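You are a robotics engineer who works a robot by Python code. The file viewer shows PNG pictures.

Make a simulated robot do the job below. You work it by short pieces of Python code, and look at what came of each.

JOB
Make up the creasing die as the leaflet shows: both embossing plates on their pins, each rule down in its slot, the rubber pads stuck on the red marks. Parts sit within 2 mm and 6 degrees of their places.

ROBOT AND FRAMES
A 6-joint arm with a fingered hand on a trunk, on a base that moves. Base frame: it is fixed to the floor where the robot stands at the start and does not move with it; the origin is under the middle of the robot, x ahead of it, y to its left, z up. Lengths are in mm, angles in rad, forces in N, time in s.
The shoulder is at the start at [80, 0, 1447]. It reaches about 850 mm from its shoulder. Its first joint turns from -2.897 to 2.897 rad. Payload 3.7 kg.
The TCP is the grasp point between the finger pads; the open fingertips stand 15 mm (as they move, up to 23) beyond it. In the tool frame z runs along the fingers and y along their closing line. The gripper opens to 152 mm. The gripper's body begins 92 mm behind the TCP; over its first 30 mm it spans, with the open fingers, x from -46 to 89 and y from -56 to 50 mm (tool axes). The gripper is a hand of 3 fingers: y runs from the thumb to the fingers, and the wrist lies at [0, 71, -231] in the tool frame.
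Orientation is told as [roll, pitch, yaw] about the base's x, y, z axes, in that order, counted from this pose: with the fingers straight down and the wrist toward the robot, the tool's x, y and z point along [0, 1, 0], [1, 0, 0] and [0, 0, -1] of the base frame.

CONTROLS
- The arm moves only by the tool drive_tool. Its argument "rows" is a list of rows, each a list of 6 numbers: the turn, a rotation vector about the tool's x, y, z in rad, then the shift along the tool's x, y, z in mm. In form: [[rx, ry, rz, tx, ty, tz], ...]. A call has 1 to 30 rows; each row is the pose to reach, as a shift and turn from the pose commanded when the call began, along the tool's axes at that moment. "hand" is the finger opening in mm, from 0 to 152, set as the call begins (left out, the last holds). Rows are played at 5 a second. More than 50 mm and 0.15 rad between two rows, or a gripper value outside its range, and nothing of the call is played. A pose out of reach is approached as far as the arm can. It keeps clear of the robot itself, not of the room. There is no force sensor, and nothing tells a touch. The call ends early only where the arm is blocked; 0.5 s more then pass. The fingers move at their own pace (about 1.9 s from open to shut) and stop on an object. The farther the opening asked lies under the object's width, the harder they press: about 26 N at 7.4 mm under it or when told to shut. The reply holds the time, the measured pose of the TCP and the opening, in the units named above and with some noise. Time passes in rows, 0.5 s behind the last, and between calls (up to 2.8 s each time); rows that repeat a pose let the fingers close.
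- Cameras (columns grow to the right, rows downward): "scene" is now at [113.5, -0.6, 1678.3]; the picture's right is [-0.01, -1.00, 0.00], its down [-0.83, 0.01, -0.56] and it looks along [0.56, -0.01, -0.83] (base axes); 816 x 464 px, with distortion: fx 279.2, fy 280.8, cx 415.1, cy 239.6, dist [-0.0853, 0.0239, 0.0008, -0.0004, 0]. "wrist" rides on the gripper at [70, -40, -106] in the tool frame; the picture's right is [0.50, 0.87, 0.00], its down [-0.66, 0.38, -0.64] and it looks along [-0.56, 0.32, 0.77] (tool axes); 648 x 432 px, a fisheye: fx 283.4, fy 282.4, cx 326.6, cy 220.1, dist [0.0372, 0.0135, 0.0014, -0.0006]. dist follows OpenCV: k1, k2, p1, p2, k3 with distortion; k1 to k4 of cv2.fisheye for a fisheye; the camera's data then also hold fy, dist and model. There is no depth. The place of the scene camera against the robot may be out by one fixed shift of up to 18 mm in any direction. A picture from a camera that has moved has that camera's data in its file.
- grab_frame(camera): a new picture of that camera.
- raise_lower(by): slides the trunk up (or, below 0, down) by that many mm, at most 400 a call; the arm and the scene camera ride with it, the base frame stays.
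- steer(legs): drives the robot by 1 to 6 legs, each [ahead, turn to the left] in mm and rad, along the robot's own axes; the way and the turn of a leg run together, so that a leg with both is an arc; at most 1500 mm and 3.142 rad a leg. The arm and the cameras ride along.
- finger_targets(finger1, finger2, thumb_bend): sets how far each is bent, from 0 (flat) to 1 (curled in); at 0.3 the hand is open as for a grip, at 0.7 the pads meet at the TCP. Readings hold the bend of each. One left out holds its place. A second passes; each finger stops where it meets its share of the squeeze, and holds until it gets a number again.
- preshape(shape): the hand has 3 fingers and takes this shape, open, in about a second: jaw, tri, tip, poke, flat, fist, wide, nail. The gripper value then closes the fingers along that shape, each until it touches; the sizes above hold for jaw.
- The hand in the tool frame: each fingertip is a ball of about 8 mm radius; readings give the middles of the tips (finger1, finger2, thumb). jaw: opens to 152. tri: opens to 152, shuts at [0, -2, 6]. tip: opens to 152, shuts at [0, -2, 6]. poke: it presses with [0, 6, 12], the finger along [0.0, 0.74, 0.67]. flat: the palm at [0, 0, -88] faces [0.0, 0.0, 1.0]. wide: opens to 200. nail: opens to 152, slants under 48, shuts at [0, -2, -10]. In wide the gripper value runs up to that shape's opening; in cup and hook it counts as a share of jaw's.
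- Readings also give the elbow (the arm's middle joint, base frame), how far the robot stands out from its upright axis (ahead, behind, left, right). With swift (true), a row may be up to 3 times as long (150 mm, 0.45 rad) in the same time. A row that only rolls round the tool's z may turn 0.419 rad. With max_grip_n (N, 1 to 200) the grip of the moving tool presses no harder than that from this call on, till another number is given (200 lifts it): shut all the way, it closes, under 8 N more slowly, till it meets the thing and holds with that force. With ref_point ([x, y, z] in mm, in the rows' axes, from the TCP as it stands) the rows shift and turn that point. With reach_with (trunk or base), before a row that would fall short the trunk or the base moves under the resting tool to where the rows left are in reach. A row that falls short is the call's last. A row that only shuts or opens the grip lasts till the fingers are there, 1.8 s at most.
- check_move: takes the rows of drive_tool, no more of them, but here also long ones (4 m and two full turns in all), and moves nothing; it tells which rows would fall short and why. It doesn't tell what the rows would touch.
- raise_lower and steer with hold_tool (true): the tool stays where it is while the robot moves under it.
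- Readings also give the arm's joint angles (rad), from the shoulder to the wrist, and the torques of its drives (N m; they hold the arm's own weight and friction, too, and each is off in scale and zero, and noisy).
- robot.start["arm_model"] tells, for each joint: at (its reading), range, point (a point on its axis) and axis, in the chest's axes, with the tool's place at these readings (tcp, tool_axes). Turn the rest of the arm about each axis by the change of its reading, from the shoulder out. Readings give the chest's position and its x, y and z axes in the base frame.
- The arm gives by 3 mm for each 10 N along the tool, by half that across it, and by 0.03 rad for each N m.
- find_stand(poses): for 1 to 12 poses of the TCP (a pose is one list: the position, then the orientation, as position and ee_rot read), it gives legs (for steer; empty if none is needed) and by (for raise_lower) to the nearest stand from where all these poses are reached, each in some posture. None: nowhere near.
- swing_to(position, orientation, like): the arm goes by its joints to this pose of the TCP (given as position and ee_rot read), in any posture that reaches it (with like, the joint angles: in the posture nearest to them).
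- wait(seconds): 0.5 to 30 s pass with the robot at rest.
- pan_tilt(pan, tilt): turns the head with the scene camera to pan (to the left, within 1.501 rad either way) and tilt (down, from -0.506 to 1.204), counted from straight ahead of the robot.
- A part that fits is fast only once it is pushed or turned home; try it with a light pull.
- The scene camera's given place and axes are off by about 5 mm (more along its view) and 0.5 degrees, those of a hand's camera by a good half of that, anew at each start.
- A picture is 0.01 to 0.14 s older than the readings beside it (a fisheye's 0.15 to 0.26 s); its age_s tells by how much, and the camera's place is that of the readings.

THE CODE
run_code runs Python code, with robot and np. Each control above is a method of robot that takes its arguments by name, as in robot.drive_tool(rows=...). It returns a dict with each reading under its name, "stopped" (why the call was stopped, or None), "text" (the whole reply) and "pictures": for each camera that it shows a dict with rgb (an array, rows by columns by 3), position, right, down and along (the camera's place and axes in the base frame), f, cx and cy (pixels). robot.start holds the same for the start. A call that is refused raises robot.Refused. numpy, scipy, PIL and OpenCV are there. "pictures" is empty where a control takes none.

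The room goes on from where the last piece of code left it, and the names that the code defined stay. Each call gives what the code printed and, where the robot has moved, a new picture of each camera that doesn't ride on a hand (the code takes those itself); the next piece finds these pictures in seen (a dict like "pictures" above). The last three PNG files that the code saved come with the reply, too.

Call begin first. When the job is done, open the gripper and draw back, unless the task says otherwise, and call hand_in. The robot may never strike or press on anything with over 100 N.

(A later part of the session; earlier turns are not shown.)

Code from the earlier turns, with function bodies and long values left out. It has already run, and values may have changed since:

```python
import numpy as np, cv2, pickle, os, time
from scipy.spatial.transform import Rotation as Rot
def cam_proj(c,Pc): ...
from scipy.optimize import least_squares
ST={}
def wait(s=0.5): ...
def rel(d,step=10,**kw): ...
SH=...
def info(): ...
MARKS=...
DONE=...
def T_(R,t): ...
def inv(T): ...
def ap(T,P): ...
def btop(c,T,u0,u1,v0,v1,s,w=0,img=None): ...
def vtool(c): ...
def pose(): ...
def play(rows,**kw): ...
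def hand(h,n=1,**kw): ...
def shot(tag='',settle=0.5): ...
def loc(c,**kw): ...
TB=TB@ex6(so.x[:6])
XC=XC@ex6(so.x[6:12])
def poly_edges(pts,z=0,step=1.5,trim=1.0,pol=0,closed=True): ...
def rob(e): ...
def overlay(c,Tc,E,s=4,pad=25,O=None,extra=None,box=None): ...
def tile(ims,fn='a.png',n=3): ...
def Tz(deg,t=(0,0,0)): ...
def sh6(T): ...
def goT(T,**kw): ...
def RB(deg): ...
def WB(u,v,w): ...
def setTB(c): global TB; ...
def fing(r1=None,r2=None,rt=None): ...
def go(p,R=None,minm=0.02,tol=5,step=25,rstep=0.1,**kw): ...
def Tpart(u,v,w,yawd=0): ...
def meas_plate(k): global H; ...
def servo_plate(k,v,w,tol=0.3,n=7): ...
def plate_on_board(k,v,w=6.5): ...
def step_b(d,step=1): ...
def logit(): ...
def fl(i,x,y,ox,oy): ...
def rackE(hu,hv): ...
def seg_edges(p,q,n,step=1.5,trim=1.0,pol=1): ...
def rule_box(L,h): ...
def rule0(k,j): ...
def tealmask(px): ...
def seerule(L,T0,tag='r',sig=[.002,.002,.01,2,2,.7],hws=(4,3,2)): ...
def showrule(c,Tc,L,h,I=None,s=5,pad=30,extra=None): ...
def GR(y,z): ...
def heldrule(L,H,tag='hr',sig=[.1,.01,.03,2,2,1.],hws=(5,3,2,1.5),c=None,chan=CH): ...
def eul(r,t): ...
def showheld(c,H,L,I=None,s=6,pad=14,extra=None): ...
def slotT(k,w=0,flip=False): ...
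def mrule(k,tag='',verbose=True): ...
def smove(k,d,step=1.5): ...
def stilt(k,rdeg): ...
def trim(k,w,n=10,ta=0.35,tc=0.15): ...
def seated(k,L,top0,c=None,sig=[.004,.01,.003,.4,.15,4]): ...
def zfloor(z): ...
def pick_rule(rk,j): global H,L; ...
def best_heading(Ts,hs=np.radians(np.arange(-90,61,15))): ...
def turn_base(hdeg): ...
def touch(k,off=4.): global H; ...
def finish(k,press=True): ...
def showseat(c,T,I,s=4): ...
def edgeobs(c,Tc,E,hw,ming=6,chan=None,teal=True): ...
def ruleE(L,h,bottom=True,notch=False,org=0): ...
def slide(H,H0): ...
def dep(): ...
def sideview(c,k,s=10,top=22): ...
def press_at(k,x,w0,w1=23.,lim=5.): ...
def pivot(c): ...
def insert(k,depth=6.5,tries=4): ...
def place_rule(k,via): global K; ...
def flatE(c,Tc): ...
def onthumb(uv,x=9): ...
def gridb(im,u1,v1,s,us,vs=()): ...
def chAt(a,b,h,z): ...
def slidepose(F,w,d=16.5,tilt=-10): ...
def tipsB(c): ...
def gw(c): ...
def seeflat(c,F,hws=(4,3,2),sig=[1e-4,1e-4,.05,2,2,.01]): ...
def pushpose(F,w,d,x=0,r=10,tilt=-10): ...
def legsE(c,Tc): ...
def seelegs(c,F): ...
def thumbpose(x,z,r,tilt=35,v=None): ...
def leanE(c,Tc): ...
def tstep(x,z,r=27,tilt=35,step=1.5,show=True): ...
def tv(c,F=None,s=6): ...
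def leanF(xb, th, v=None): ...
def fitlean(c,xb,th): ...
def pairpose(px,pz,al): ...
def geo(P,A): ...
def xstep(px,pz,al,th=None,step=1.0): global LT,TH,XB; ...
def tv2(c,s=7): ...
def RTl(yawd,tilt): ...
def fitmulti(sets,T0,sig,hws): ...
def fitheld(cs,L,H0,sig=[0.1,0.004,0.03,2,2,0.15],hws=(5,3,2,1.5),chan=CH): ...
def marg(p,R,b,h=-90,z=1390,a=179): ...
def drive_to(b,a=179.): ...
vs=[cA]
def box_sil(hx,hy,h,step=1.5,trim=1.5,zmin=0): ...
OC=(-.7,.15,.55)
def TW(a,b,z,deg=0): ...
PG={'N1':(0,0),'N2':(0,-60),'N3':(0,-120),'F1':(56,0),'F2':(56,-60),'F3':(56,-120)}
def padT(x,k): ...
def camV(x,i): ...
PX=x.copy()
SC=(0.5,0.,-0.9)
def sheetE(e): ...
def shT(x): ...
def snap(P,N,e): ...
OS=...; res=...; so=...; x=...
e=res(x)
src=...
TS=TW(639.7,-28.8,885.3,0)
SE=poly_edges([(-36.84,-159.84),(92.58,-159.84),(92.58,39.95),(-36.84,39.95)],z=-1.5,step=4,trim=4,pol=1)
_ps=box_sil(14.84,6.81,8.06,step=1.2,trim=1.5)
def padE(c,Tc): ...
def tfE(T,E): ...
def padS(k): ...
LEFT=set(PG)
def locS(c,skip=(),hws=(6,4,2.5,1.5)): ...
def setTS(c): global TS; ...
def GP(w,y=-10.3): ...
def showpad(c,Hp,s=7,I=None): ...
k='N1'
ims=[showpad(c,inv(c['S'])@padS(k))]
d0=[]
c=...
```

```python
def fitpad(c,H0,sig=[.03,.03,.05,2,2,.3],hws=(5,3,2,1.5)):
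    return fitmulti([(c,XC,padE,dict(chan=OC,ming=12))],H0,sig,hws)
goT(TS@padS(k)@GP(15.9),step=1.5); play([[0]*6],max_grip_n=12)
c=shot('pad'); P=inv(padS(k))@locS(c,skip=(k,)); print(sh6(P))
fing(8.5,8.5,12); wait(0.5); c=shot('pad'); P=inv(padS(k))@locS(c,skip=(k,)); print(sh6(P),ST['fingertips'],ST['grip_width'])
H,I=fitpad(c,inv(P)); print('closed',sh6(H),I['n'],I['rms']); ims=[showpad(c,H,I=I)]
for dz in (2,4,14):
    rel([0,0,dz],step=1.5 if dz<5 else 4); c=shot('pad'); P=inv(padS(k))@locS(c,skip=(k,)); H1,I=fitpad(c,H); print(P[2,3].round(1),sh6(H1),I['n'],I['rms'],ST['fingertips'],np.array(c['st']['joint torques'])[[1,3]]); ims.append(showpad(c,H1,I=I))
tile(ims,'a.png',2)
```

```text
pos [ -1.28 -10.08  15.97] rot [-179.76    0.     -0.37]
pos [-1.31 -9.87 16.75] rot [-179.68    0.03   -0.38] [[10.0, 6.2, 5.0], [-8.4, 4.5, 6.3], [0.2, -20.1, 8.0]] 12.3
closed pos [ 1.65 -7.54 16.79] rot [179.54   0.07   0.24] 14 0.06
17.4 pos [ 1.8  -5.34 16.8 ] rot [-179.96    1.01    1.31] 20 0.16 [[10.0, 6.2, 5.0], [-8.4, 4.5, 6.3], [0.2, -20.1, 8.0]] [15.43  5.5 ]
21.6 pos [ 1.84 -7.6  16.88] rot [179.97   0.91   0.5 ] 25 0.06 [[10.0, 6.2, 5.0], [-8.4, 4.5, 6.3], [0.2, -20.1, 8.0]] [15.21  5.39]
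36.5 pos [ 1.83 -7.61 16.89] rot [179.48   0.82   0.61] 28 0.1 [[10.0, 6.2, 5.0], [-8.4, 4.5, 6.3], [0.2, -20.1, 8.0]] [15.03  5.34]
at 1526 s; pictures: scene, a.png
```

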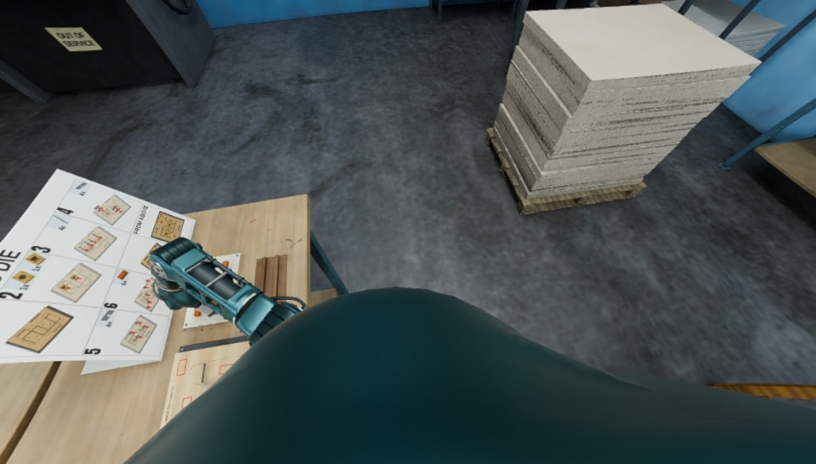

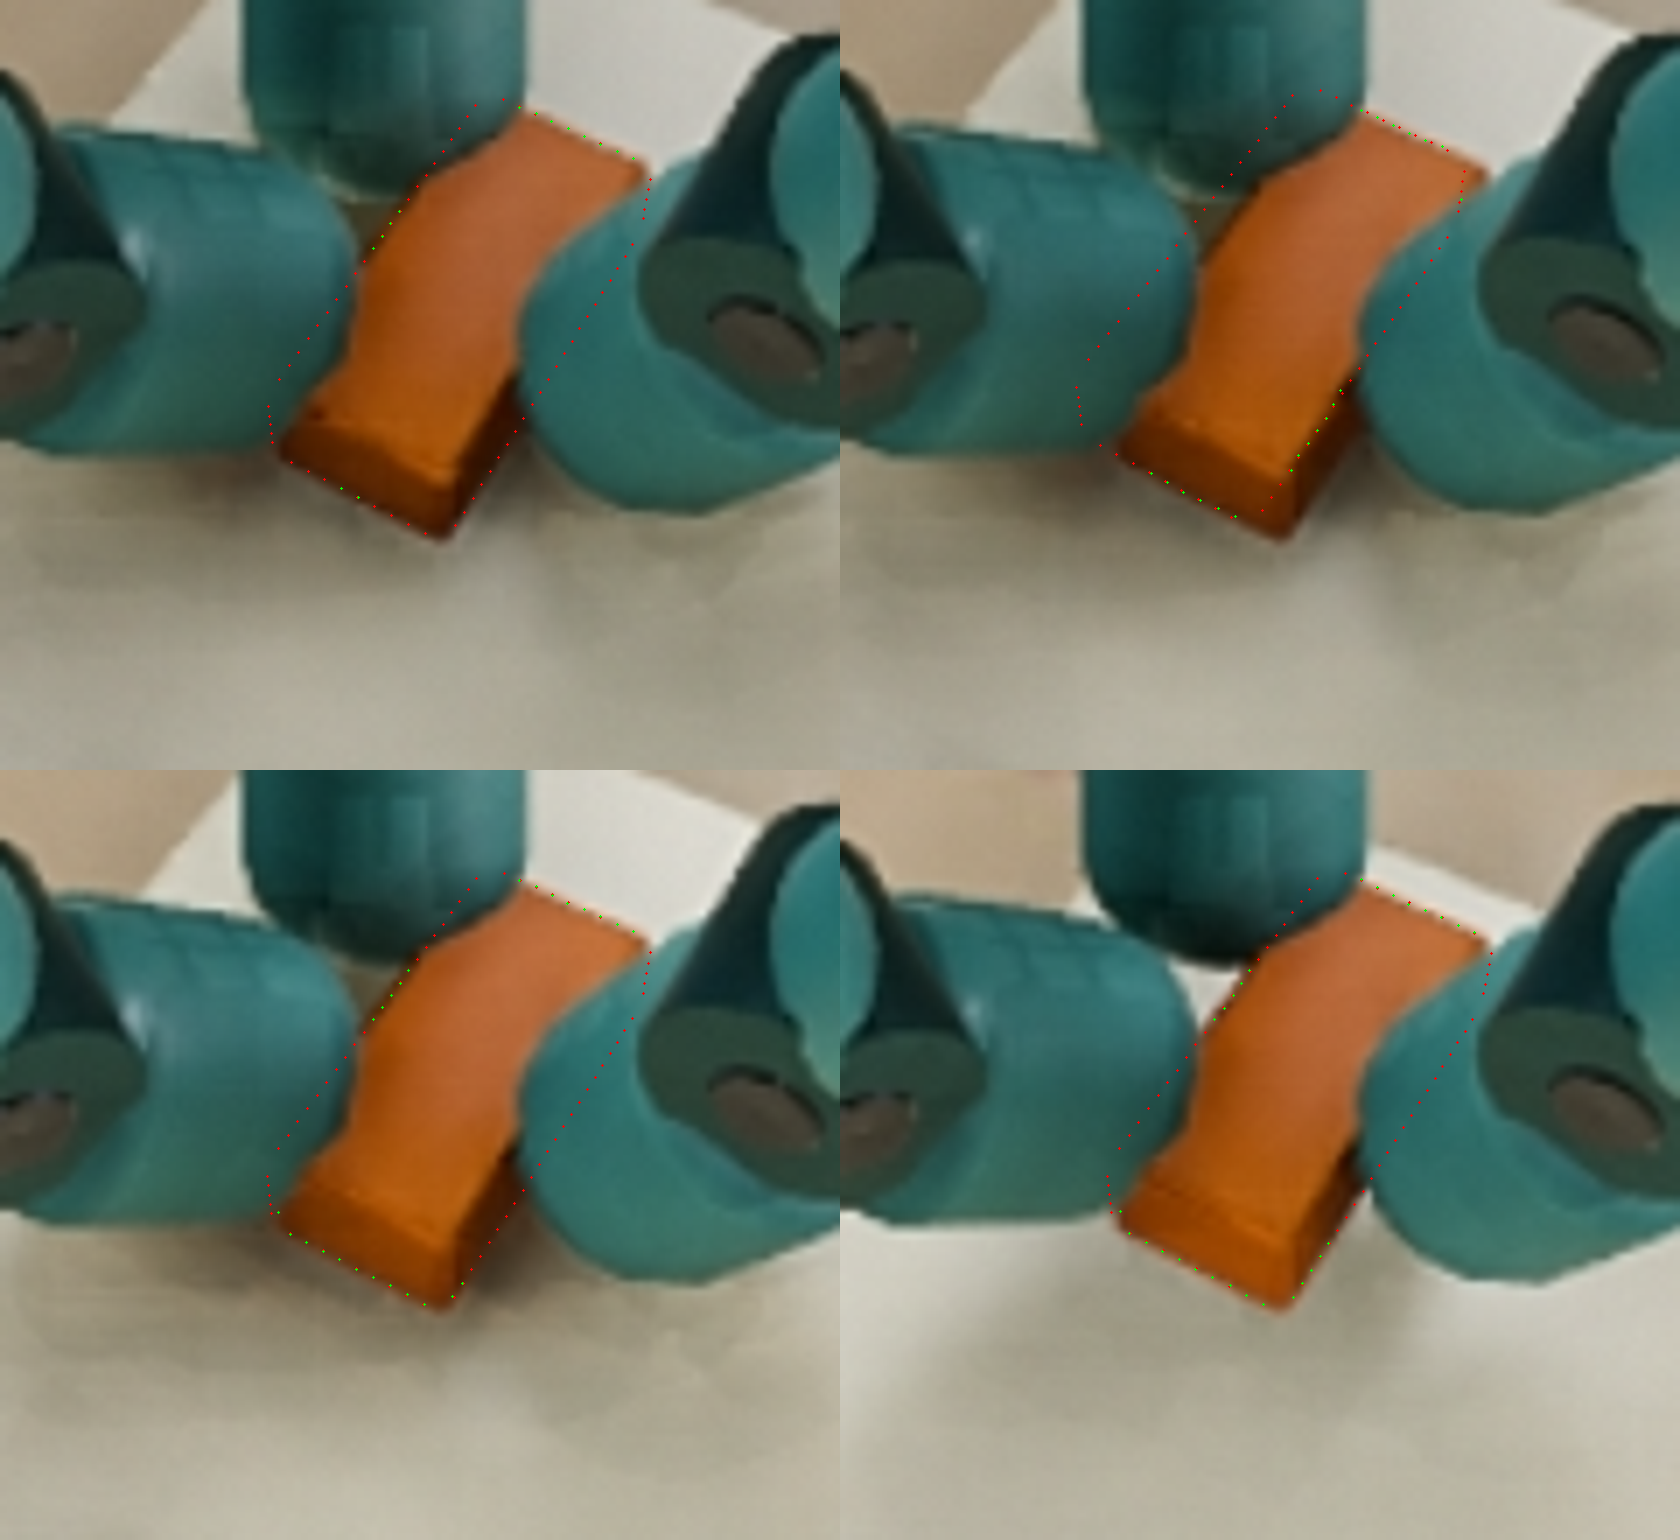

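```python
src='''
def gr(c):
    if 'gr' not in c:
        im=c['rgb'].astype(np.float32); v=np.clip((im[...,1]+8)/(im[...,0]+8),0,1.1)*200
        o=np.dstack([v,v,v]); o[(im[...,1]>im[...,0]+8)&(im[...,2]>im[...,0]-4)]=(0,255,255)
        c['gr']=dict({k:c[k] for k in ('f','fy','cx','cy','dist','model')},rgb=o.astype(np.uint8))
    return c['gr']
def fitpad(c,H0,sig=[.03,.02,.05,2,2,.25],hws=(4,3,2,1.5)):
    return fitmulti([(gr(c),XC,padE,dict(chan=(.33,.33,.33),ming=12))],H0,sig,hws)
def markT(k,w=0):
    u,v,o=MARKS[k]; return Tz(-90 if o else 0,(u,v,w))
def mpad(k,tag=''):
    c=shot('mp'); loc(c); P=vtool(c)@H; E=inv(markT(k))@P; a=Rot.from_matrix(E[:3,:3]).as_euler('xyz',degrees=True); cw=(inv(TB)@c['cmd']@H)[2,3]
    print(c['i'],tag,'along %.2f across %.2f w %.2f (cmd %.2f)'%(*E[:3,3],cw),a.round(1),c['fit'][:2],np.array(c['st']['joint torques'])[[1,3]])
    return c,P,E,a,E[2,3]-cw
def pmove(k,d,step=1.5): rel((TB@markT(k))[:3,:3]@np.array(d,float),step=step)
def over_mark(k):
    global H
    goT(TB@markT(k,24)@inv(H),step=12); c=shot('over'); loc(c); setTB(c)
    H1,I=fitpad(c,H); print('in hand',sh6(H1),I['n'],I['rms'],I['out'],c['st']['fingertips'])
    assert I['n']>18 and I['rms']<0.4 and np.linalg.norm(H1[:3,3]-H[:3,3])<2
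    H=H1; im=showpad(c,H,I=I)
    goT(TB@markT(k,12)@inv(H),step=5); c,P,E,a,d=mpad(k,'hover'); setTB(c)
    goT(TB@markT(k,3)@inv(H),step=3)
    for i in range(6):
        c,P,E,a,d=mpad(k,'trim')
        if max(abs(E[0,3]),abs(E[1,3]))<0.45: break
        pmove(k,[-0.7*E[0,3],-0.7*E[1,3],0.5*(3-E[2,3])])
    return c,im
'''
open('lib14.py','w').write(src); exec(src)
H,I=fitpad(c,H); print(sh6(H),I['n'],I['rms'],I['sd'])
p,R=pose(); go(np.r_[p[:2],950],step=8); print(sh6(markT('P6')))
c,im=over_mark('P6'); tile([im,showpad(c,H)],'a.png',2); info()
```

```text
pos [ 1.95 -7.45 16.86] rot [179.26   0.87  -0.41] 26 0.09 [1.42 0.61 0.68 0.16 0.18 0.23]
pos [ 112. -152.    0.] rot [  0.   0. -90.]
in hand pos [ 1.96 -7.44 16.79] rot [179.51  -0.27  -0.91] 27 0.13 0.0 [[10.0, 6.2, 5.0], [-9.7, 5.2, 7.7], [0.2, -20.1, 8.0]]
618 hover along 0.10 across 0.42 w 12.03 (cmd 12.00) [ 0.1 -0.1  0.1] (60, 0.05) [15.11  5.34]
619 trim along -0.14 across -0.00 w 3.32 (cmd 3.00) [ 0.1 -0.1 -0.3] (55, 0.07) [14.51  5.55]
tcp [697.2 113.7 918.8] rp [0.005 0.01 ] yawT 178.9 q [-1.2   0.58  0.    1.24  0.24 -1.14  2.77] grip 12.3 t 1533.7
at 1534 s; pictures: scene, a.png
```

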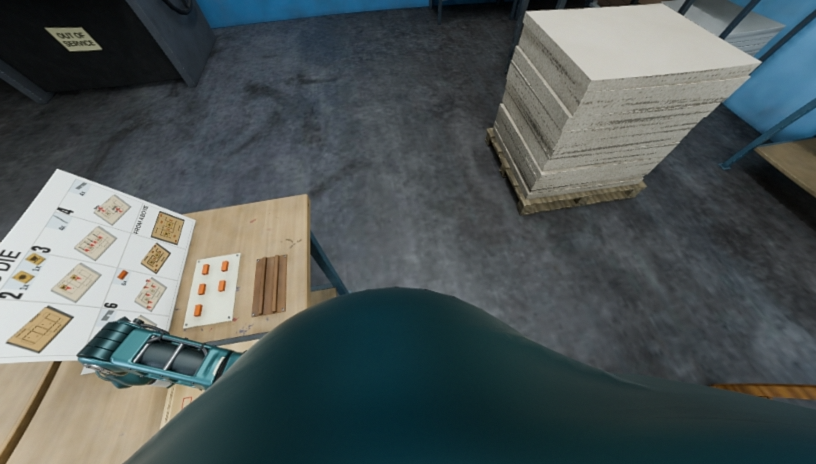

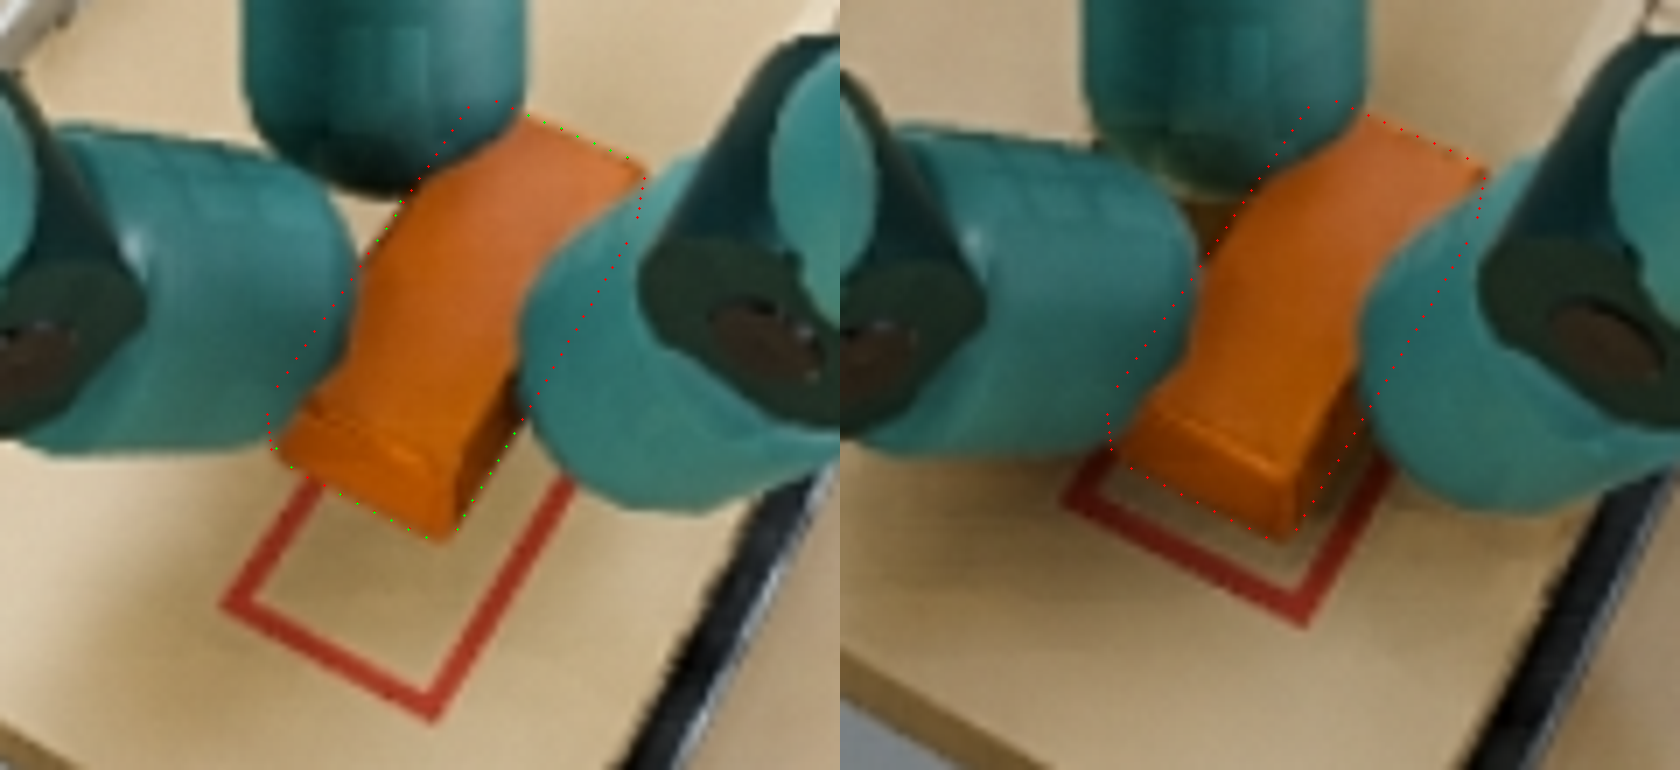

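```python
src='''
def setdown(k,over=2.5):
    c,P,E,a,d0=mpad(k,'start'); ims=[]
    for i in range(9):
        lat=[-0.5*E[0,3],-0.5*E[1,3]] if E[2,3]>1.2 else [0,0]
        pmove(k,lat+[-1.2],step=1.2); c,P,E,a,d=mpad(k,'down')
        if d-d0>over: break
        if E[2,3]<-3: raise Exception('no contact')
    return c,d-d0
def seepad(c,k,sig=[.01,.01,.05,2,2,1]):
    def E(c_,Tc):
        e=padE(c_,Tc); return e
    def Et(c_,Tc):
        e=padE(c_,Tc); return e[e[:,2]>2]
    return fitmulti([(gr(c),c['T'],Et,dict(chan=(.33,.33,.33),ming=12))],markT(k),sig,(4,3,2))
'''
open('lib15.py','w').write(src); exec(src)
k='P6'; c,ov=setdown(k); ims=[showpad(c,H)]; wait(1.0)
fing(12.5,12.5,28); c=shot('rel'); loc(c); print(ST['fingertips'],sh6(vtool(c))); ims.append(showpad(c,inv(vtool(c))@markT(k)))
rel([0,0,16],step=3); LEFT.discard('N1'); DONE.add(k)
c=shot('rel'); loc(c); ims.append(showpad(c,inv(vtool(c))@markT(k)))
T,I=seepad(c,k); print(sh6(inv(markT(k))@T),I['n'],I['rms'],I['sd'])
u,v,o=MARKS[k]; ims.append(btop(c,c['T'],u-25,u+25,v-28,v+28,15,0))
tile(ims,'a.png',2)
```

```text
620 start along -0.09 across -0.02 w 3.31 (cmd 3.00) [ 0.1 -0.1 -0.3] (55, 0.06) [14.61  5.55]
621 down along -0.13 across 0.21 w 1.94 (cmd 1.80) [ 0.1 -0.1 -0.3] (54, 0.07) [14.33  5.64]
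622 down along -1.17 across 0.55 w 1.02 (cmd 0.60) [ 0.1 -0.1 -0.3] (57, 0.05) [14.36  5.55]
623 down along -0.67 across 0.58 w 0.28 (cmd -0.60) [ 0.2 -0.1 -0.3] (59, 0.08) [13.03  4.85]
624 down along -0.60 across 0.61 w 0.17 (cmd -1.80) [ 0.2 -0.1 -0.3] (56, 0.08) [12.59  4.31]
625 down along -0.65 across 0.74 w -0.04 (cmd -3.00) [ 0.3 -0.  -0.2] (59, 0.08) [12.03  3.89]
[[10.3, 6.4, 6.2], [-9.9, 4.8, 6.8], [0.6, -33.1, 8.2]] pos [ 104.26 -149.2    15.72] rot [-179.37   -0.33  -91.19]
pos [-1.53 -0.03  1.41] rot [ 0.01  0.27 -1.12] 22 0.18 [0.57 0.56 0.69 0.54 0.27 0.82]
at 1545 s; pictures: scene, a.png
```

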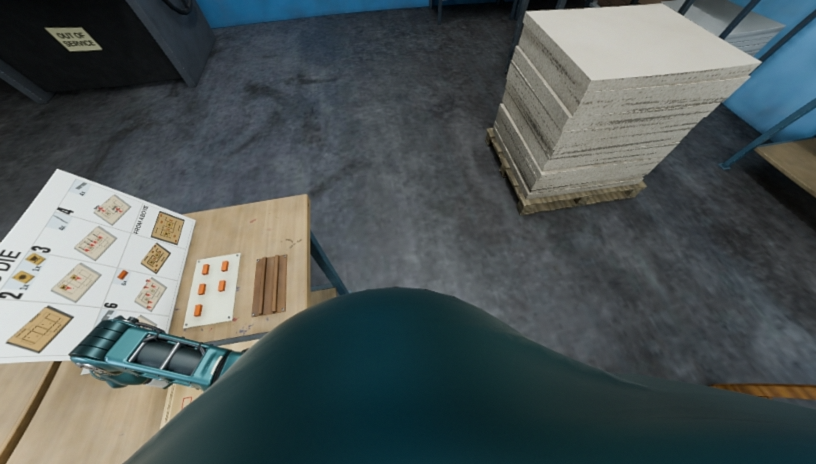

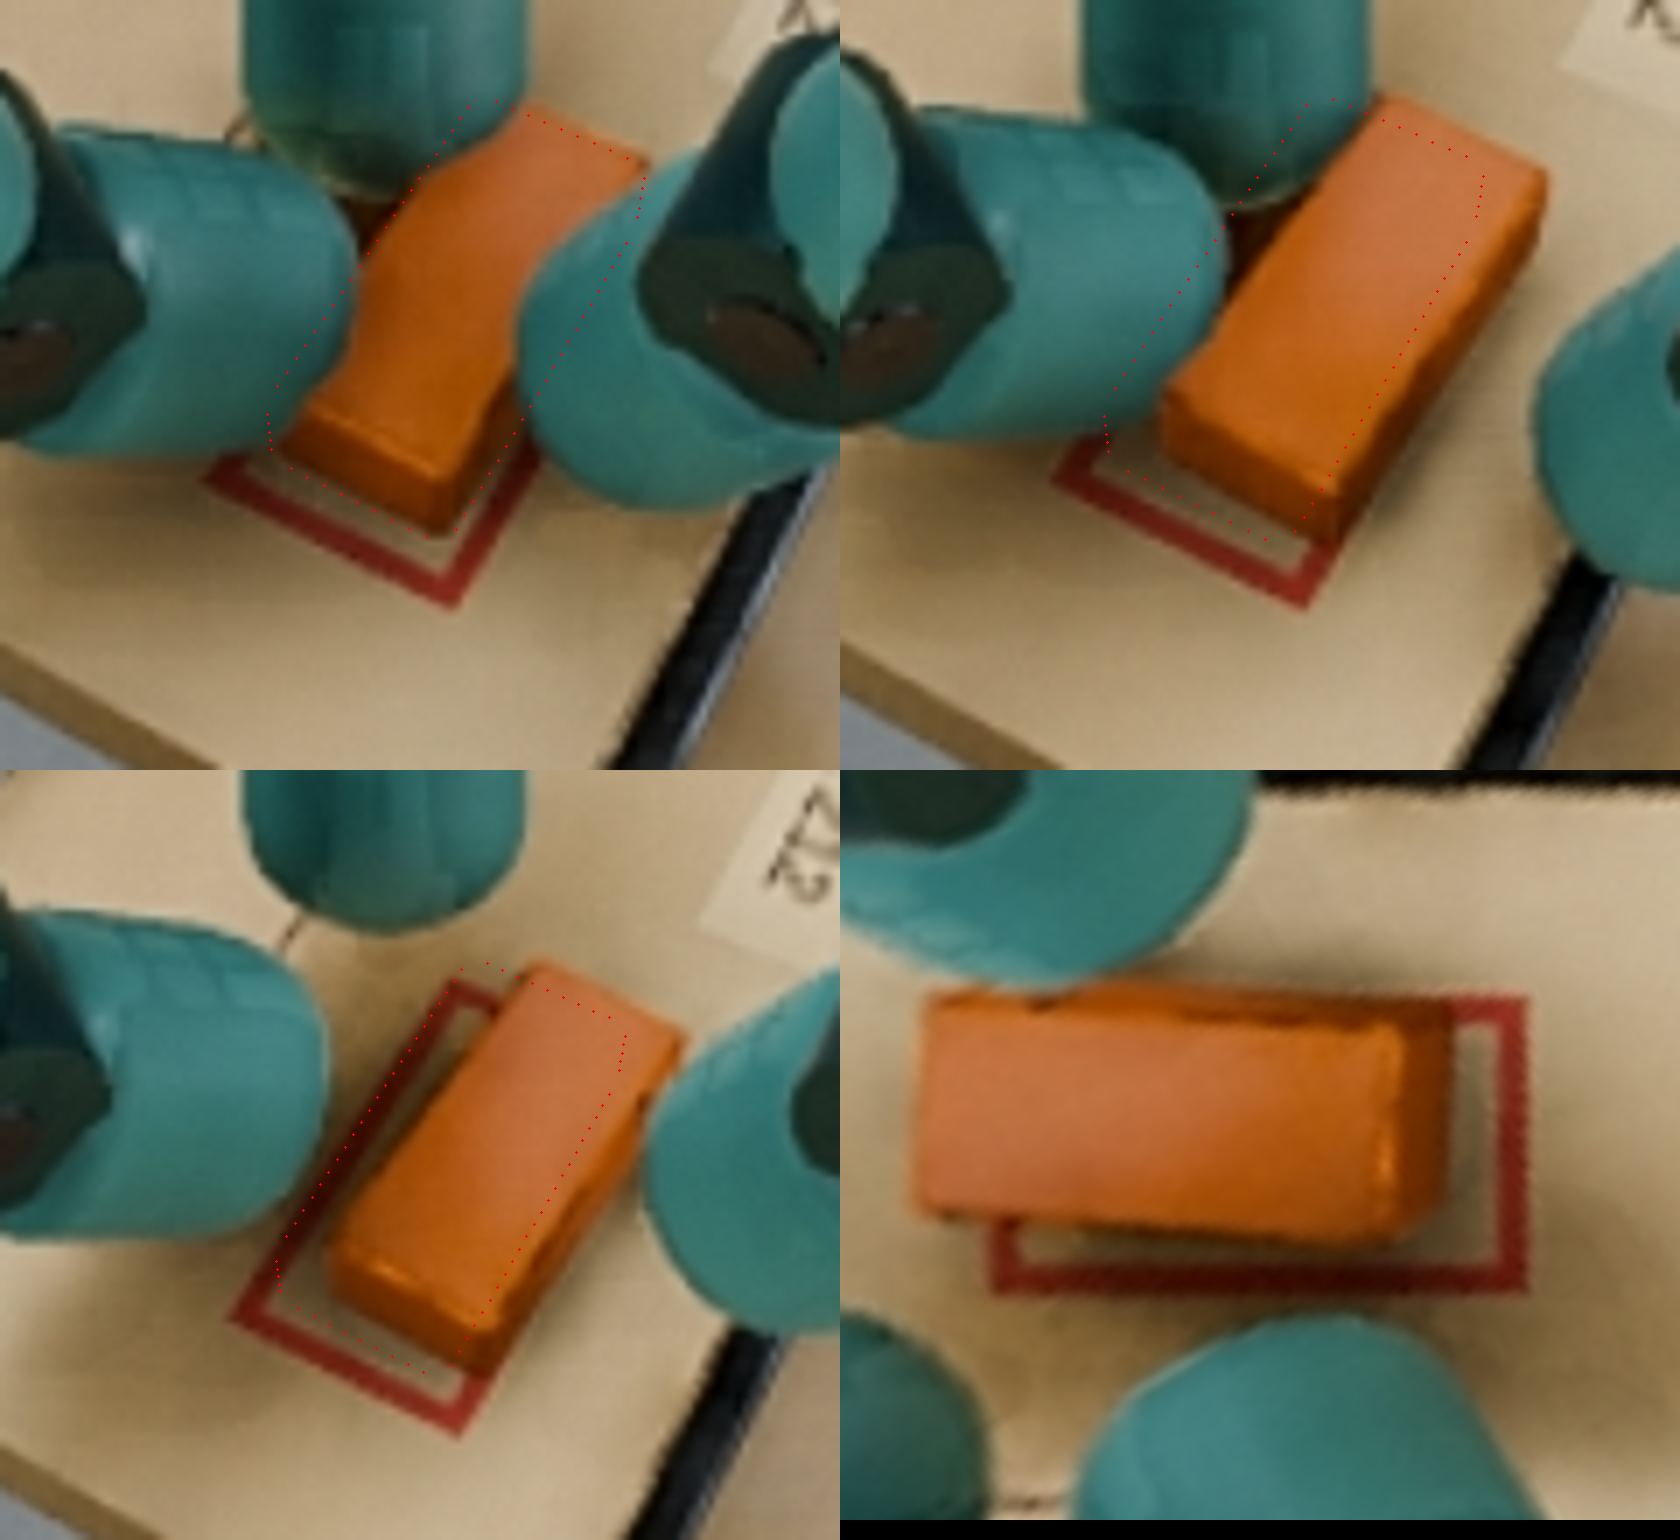

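```python
def seepad(cs,T0,sig=[.003,.003,.05,2,2,.2],hws=(4,3,2)):
    def Et(c_,Tc):
        e=padE(c_,Tc); return e[e[:,2]>2]
    def Eb(c_,Tc):
        e=padE(c_,Tc); return e[e[:,2]<=2]
    sets=[]
    for c in cs: sets+=[(gr(c),c['T'],padE,dict(chan=(.33,.33,.33),ming=12))]
    return fitmulti(sets,T0,sig,hws)
T,I=seepad([c],markT(k)@Tz(-1,(-2,3,0))); print(sh6(inv(markT(k))@T),I['n'],I['rms'],I['out'],I['sd'])
showpad(c,inv(vtool(c))@T,I=I).save('a.png')
setTB(c); PT_=T
goT(TB@PT_@GP(22,-10),step=3); c=shot('re'); loc(c); print(sh6(inv(PT_)@vtool(c)),ST['fingertips'])
T,I=seepad([c],PT_); print(sh6(inv(markT(k))@T),I['n'],I['rms'],I['out'],I['sd'])
showpad(c,inv(vtool(c))@T,I=I).save('b.png')
```

```text
pos [-1.71  3.63  0.38] rot [ 0.09  0.07 -2.02] 58 0.68 0.09 [0.17 0.17 0.33 0.11 0.07 0.19]
pos [-0.14 -9.89 22.12] rot [-179.83    0.15    0.27] [[12.4, 7.0, 6.3], [-12.6, 7.2, 7.2], [-0.3, -29.3, 5.7]]
pos [-1.34  3.78  0.79] rot [ 0.14  0.19 -2.7 ] 55 0.47 0.13 [0.17 0.17 0.27 0.11 0.06 0.18]
at 1546 s; pictures: scene, a.png, b.png
```

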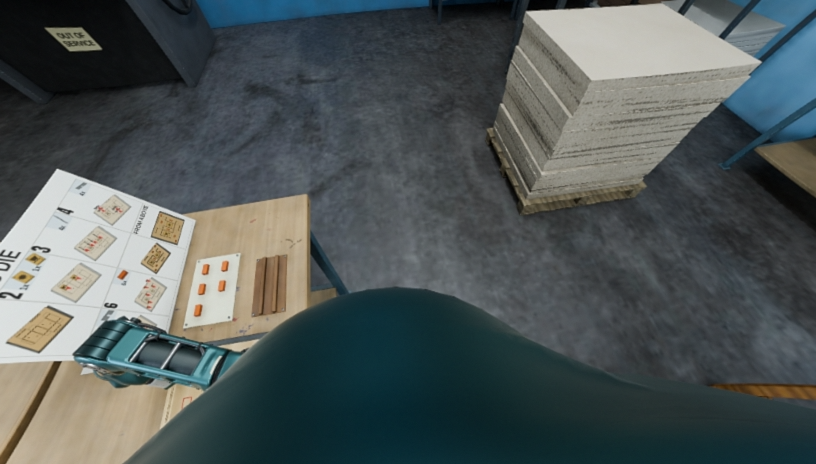

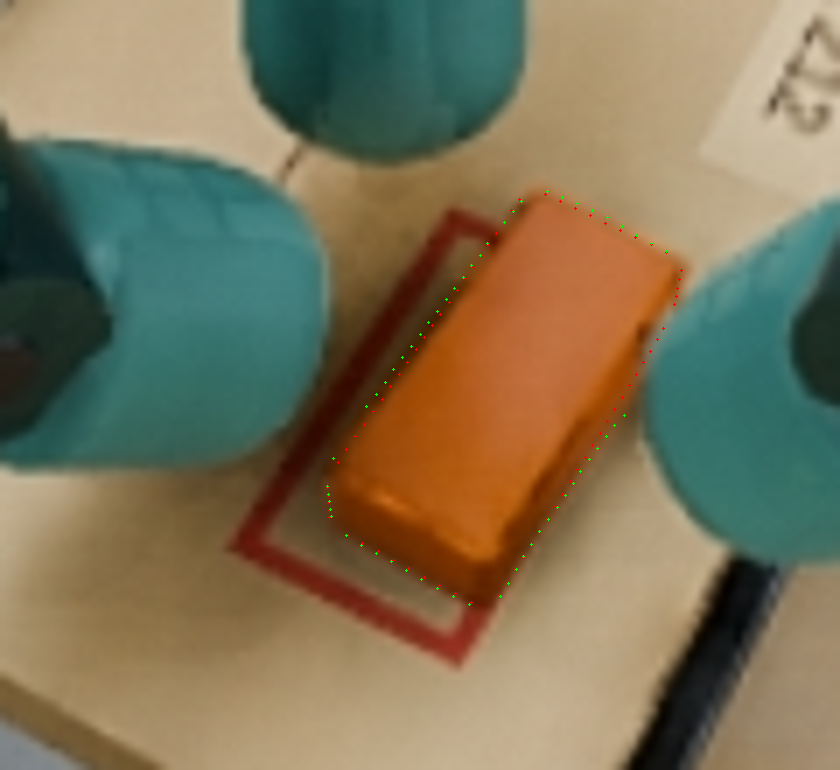

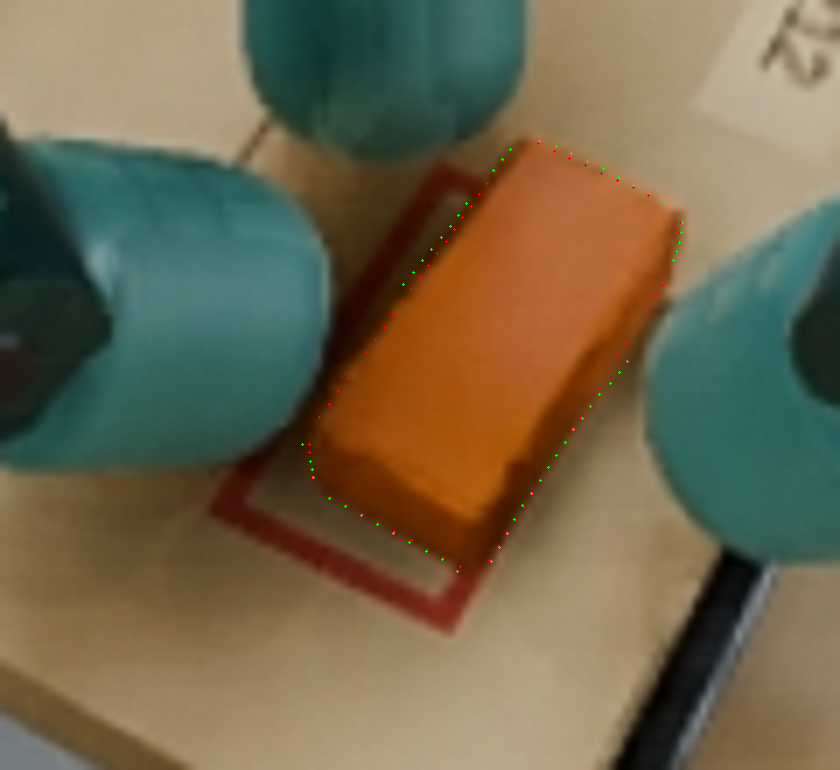

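```python
setTB(c); play([[0]*6],max_grip_n=5)
goT(TB@PT_@GP(16.8,-9.5),step=2); c=shot('re'); loc(c); P=inv(PT_)@vtool(c); print(sh6(P))
fing(8.5,8.5,12); wait(0.8); c=shot('re'); loc(c); P=inv(PT_)@vtool(c); print(sh6(P),ST['fingertips'],ST['grip_width']); ims=[showpad(c,inv(P))]
wait(0.8); c=shot('re'); loc(c); P=inv(PT_)@vtool(c); print(sh6(P),ST['fingertips'],ST['grip_width'])
rel([0,0,4],step=1.5); c=shot('re'); loc(c); H,I=fitpad(c,inv(P)); print(sh6(H),I['n'],I['rms'],ST['fingertips']); ims.append(showpad(c,H,I=I))
tile(ims,'a.png',2)
```

```text
pos [-0.36 -9.54 17.12] rot [-179.9     0.12   -0.19]
pos [-0.36 -9.55 17.13] rot [-179.9     0.11   -0.19] [[9.1, 4.9, 6.2], [-10.0, 6.6, 5.9], [0.2, -20.6, 8.4]] 13.1
pos [-0.36 -9.54 17.12] rot [-179.91    0.11   -0.19] [[9.1, 4.9, 6.2], [-10.0, 6.6, 5.9], [0.2, -20.6, 8.4]] 13.1
pos [ -0.2  -10.7   16.73] rot [179.26  -3.41  -1.15] 21 0.43 [[9.1, 4.9, 6.2], [-10.0, 6.6, 5.9], [0.2, -20.6, 8.4]]
at 1553 s; pictures: scene, a.png
```

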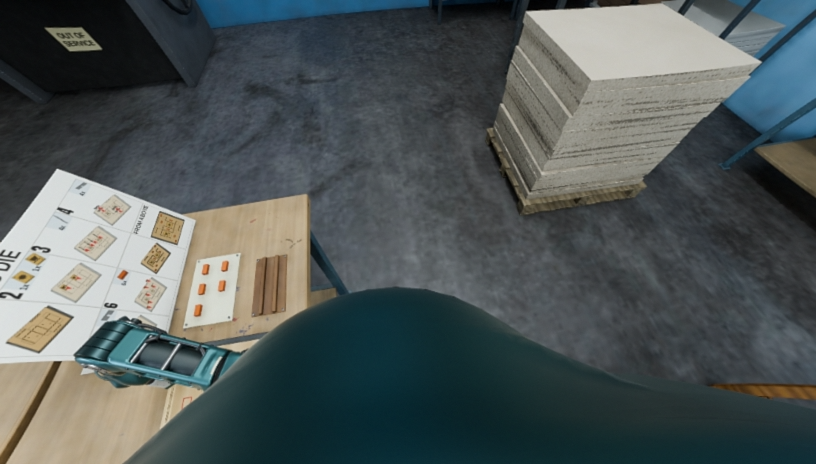

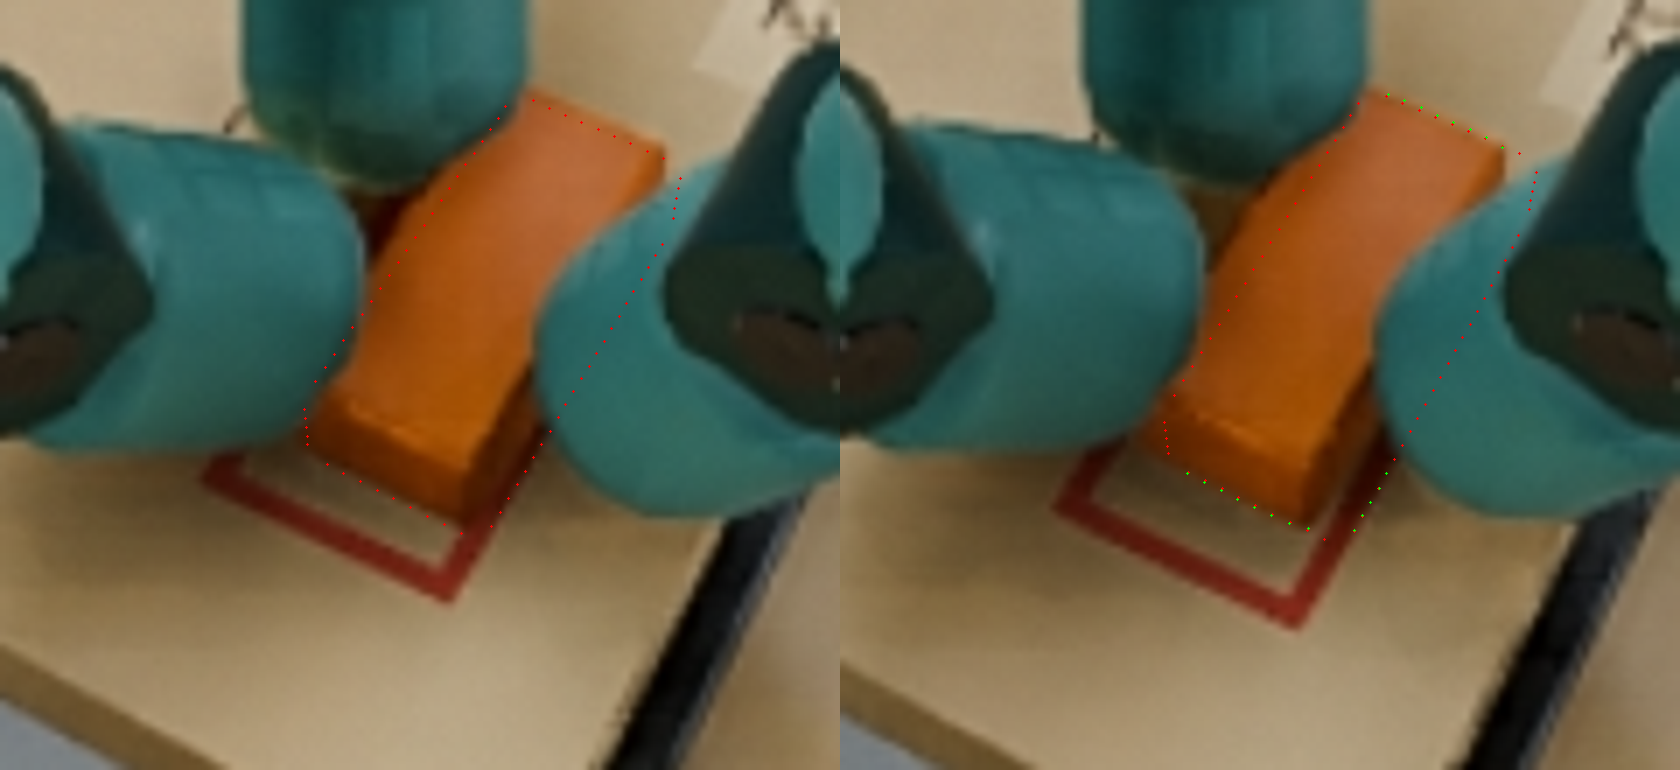

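```python
H=eul([180,0,0],[0,-8.3,17.1])
c,im=over_mark(k); ims=[im]
def setdown(k,wt=0.35):
    c,P,E,a,d0=mpad(k,'start')
    for i in range(10):
        err=max(abs(E[0,3]),abs(E[1,3]))
        if E[2,3]<wt and err<0.7: break
        dz=-min(1.2,E[2,3]-0.1) if E[2,3]>=wt else 0.2
        if err>0.5 and E[2,3]<1.5: dz=max(dz,0)*1.0
        pmove(k,[-0.6*E[0,3],-0.6*E[1,3],dz],step=1.2); c,P,E,a,d=mpad(k,'down')
        if d-d0>0.9: break
    return c,E
c,E=setdown(k); ims.append(showpad(c,H))
fing(12.5,12.5,27); c=shot('rel'); loc(c); print(ST['fingertips'],sh6(vtool(c))); ims.append(showpad(c,inv(vtool(c))@markT(k)))
rel([0,0,18],step=3); hand(50)
c=shot('rel'); loc(c); T,I=seepad([c],markT(k)); print(sh6(inv(markT(k))@T),I['n'],I['rms'],I['sd'])
def topv(c,k,w=0): u,v,o=MARKS[k]; return btop(c,c['T'],u-25,u+25,v-28,v+28,15,w)
ims.append(topv(c,k))
tile(ims,'a.png',2)
```

```text
in hand pos [-0.13 -8.25 16.71] rot [-179.25   -3.18   -0.51] 27 0.19 0.0 [[9.1, 4.9, 6.2], [-10.0, 6.6, 5.9], [0.2, -20.6, 8.4]]
634 hover along -0.80 across -0.49 w 12.00 (cmd 12.00) [ 0.3  0.  -0.1] (55, 0.07) [14.75  5.66]
635 trim along 0.52 across 0.12 w 2.38 (cmd 3.00) [ 0.3  0.1 -0. ] (55, 0.08) [14.38  5.62]
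636 trim along 0.48 across 0.12 w 2.37 (cmd 3.31) [ 0.3  0.1 -0. ] (55, 0.07) [14.78  5.59]
637 trim along -0.45 across 0.44 w 2.24 (cmd 3.63) [ 0.3  0.1 -0.1] (55, 0.07) [14.53  5.6 ]
638 trim along -0.42 across 0.61 w 3.06 (cmd 4.01) [ 0.3  0.1 -0.1] (55, 0.06) [14.87  5.46]
639 trim along 0.38 across -0.41 w 2.98 (cmd 3.98) [ 0.3  0.1 -0. ] (58, 0.06) [14.66  5.52]
640 start along 0.30 across -0.47 w 2.86 (cmd 3.98) [ 0.3  0.1 -0. ] (56, 0.07) [14.66  5.59]
641 down along 0.33 across -0.43 w 2.90 (cmd 2.78) [ 0.3  0.1 -0. ] (56, 0.06) [14.59  5.57]
[[11.8, 7.1, 6.1], [-12.1, 6.6, 6.5], [0.7, -26.9, 5.9]] pos [ 103.44 -151.54   19.69] rot [179.6   -3.09 -90.54]
pos [ 0.25 -0.37  0.1 ] rot [ 0.    0.04 -0.24] 42 0.12 [0.17 0.17 0.34 0.1  0.08 0.19]
at 1567 s; pictures: scene, a.png
```

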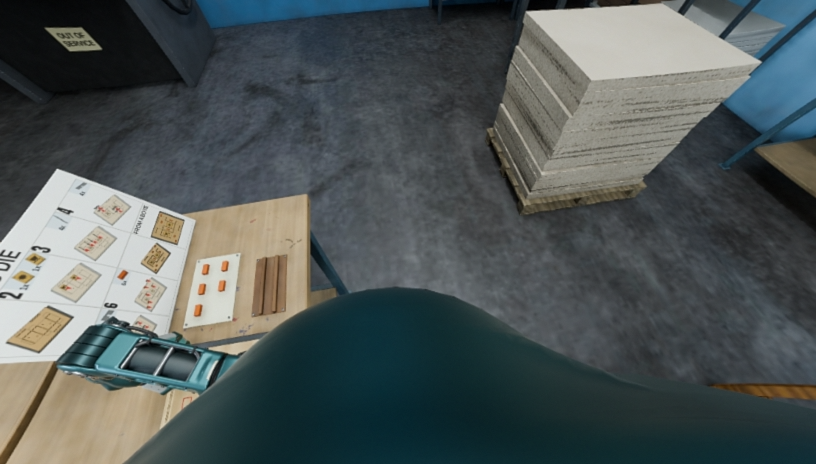

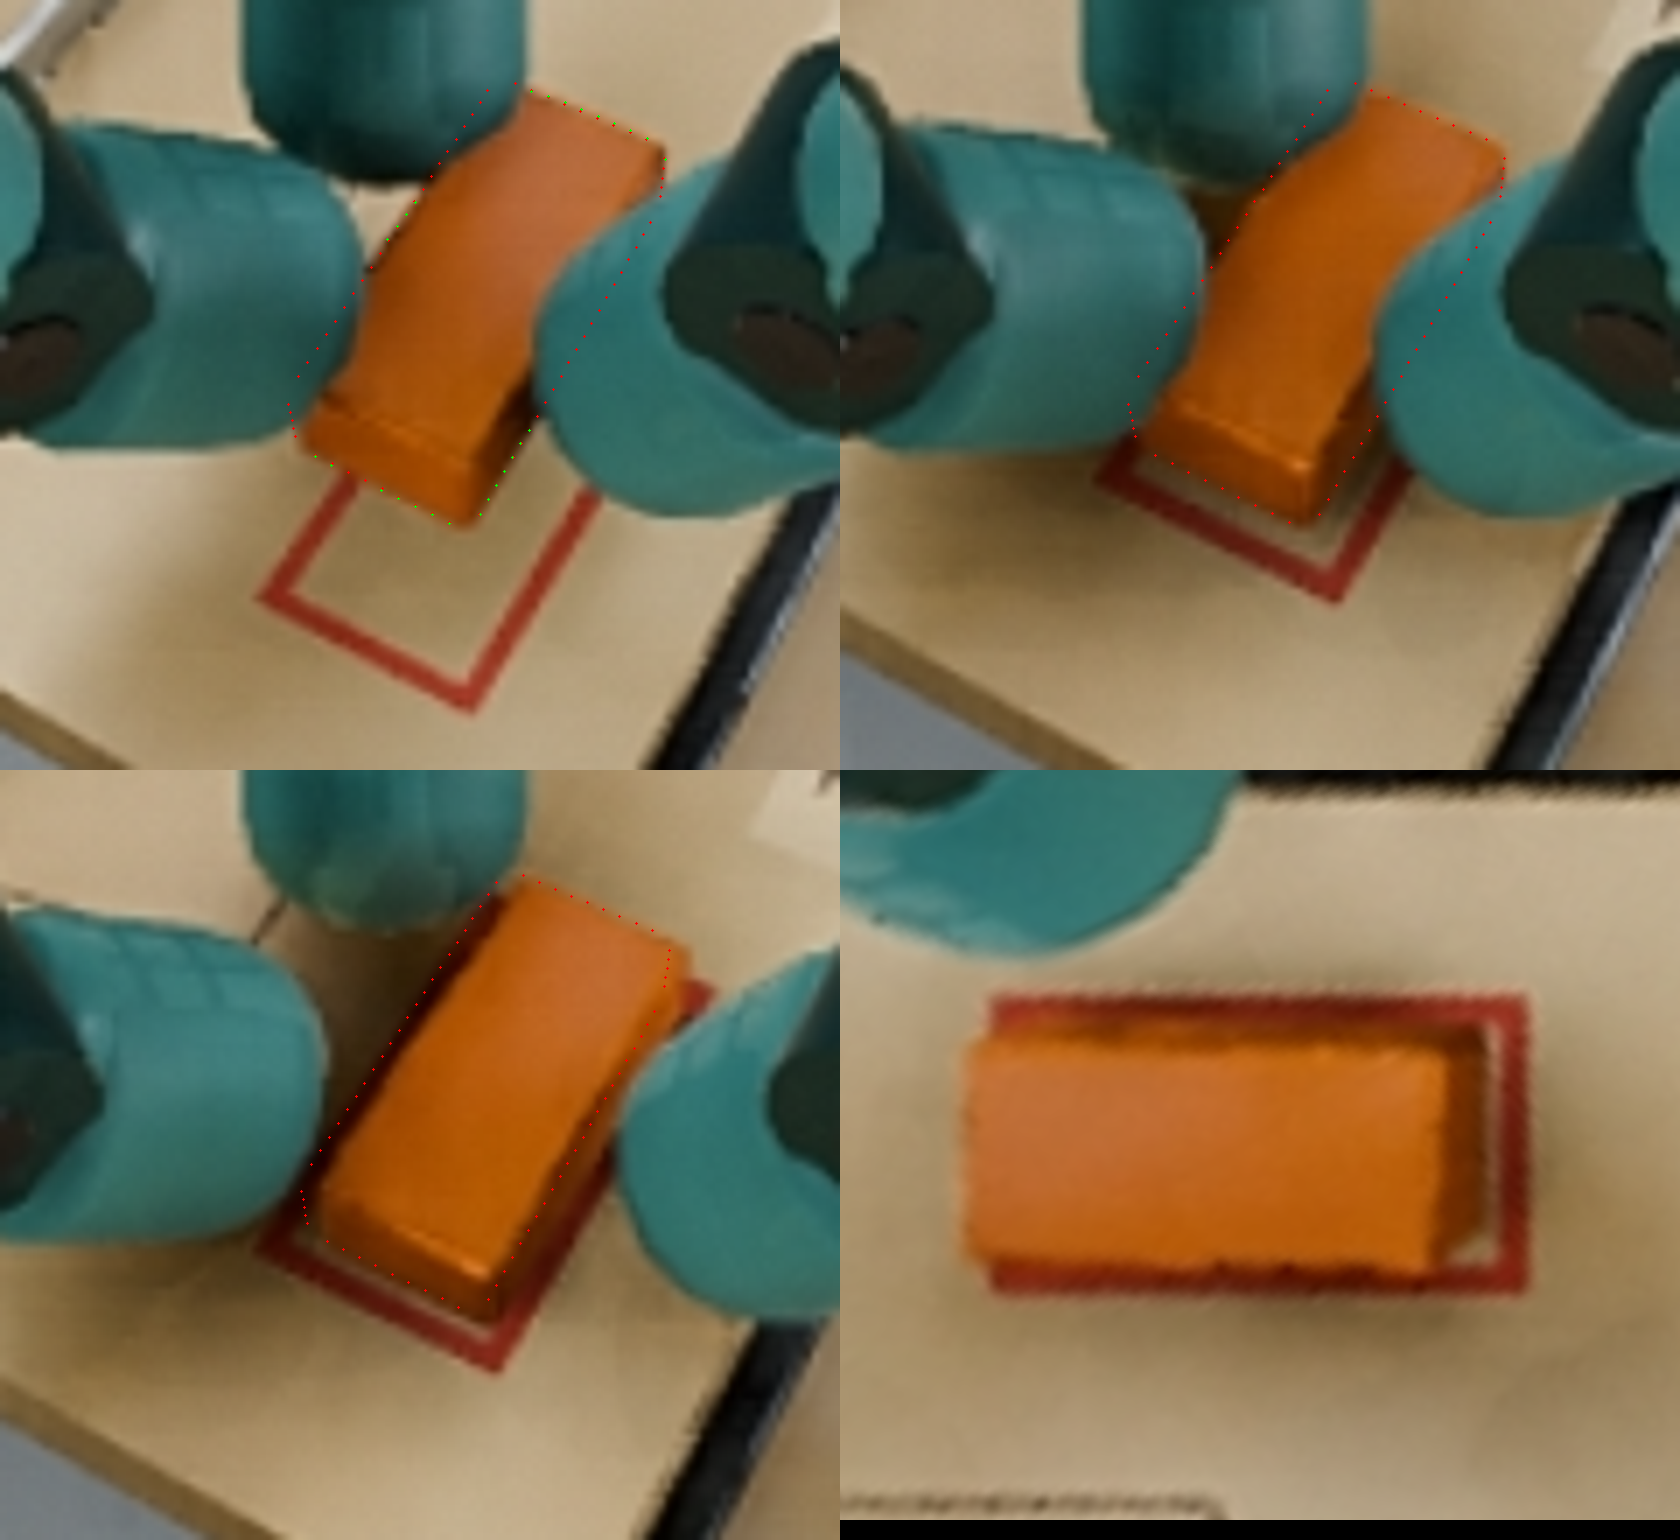

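```python
src='''
def pm(c):
    if 'pm' not in c:
        im=cv2.resize(c['rgb'],None,fx=3,fy=3,interpolation=cv2.INTER_CUBIC).astype(np.float32); r=(im[...,1]+4)/(im[...,0]+4); b=(im[...,2]+4)/(im[...,0]+4)
        m=((r>0.355)&(r<0.66)&(b<0.5)&(b<r-0.13)).astype(np.uint8)
        m=cv2.morphologyEx(m,cv2.MORPH_OPEN,cv2.getStructuringElement(cv2.MORPH_ELLIPSE,(11,11)))
        v=cv2.resize((220-180*m).astype(np.float32),(648,432),interpolation=cv2.INTER_AREA); v=cv2.GaussianBlur(v,(0,0),0.5)
        o=np.dstack([v,v,v]); im=c['rgb'].astype(int); o[(im[...,1]>im[...,0]+8)&(im[...,2]>im[...,0]-4)]=(0,255,255)
        c['pm']=dict({k:c[k] for k in ('f','fy','cx','cy','dist','model')},rgb=o.astype(np.uint8))
    return c['pm']
def seepad(cs,T0,sig=[.003,.003,.05,2,2,.15],hws=(6,4,3,2)):
    return fitmulti([(pm(c),c['T'],padE,dict(chan=(.33,.33,.33),ming=25)) for c in cs],T0,sig,hws)
def showon(c,T,I=None,s=8,img=None): Tc=inv(c['T'])@T; return overlay(c if img is None else img,Tc,padE(c,Tc),s=s,pad=14,O=None if I is None else I['O'][0])
'''
open('lib16.py','w').write(src); exec(src)
cc=SH[-1]; T,I=seepad([cc],markT(k)); print(sh6(inv(markT(k))@T),I['n'],I['rms'],I['sd']); ims=[showon(cc,T,I),showon(cc,T,I,img=pm(cc))]
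go(WB(112-25,-152+50,42),RB(180),step=10); c=shot('chk'); loc(c); T,I=seepad([c],markT(k)); print(sh6(inv(markT(k))@T),I['n'],I['rms'],I['sd'])
ims+=[showon(c,T,I),topv(c,k)]; tile(ims,'a.png',2)
```

```text
pos [0.51 1.7  0.14] rot [ 0.12  0.02 -3.32] 67 0.53 [0.17 0.17 0.31 0.1  0.06 0.15]
pos [0.17 1.55 0.22] rot [ 0.18 -0.01 -0.98] 61 0.49 [0.17 0.17 0.23 0.09 0.04 0.14]
at 1569 s; pictures: scene, a.png
```

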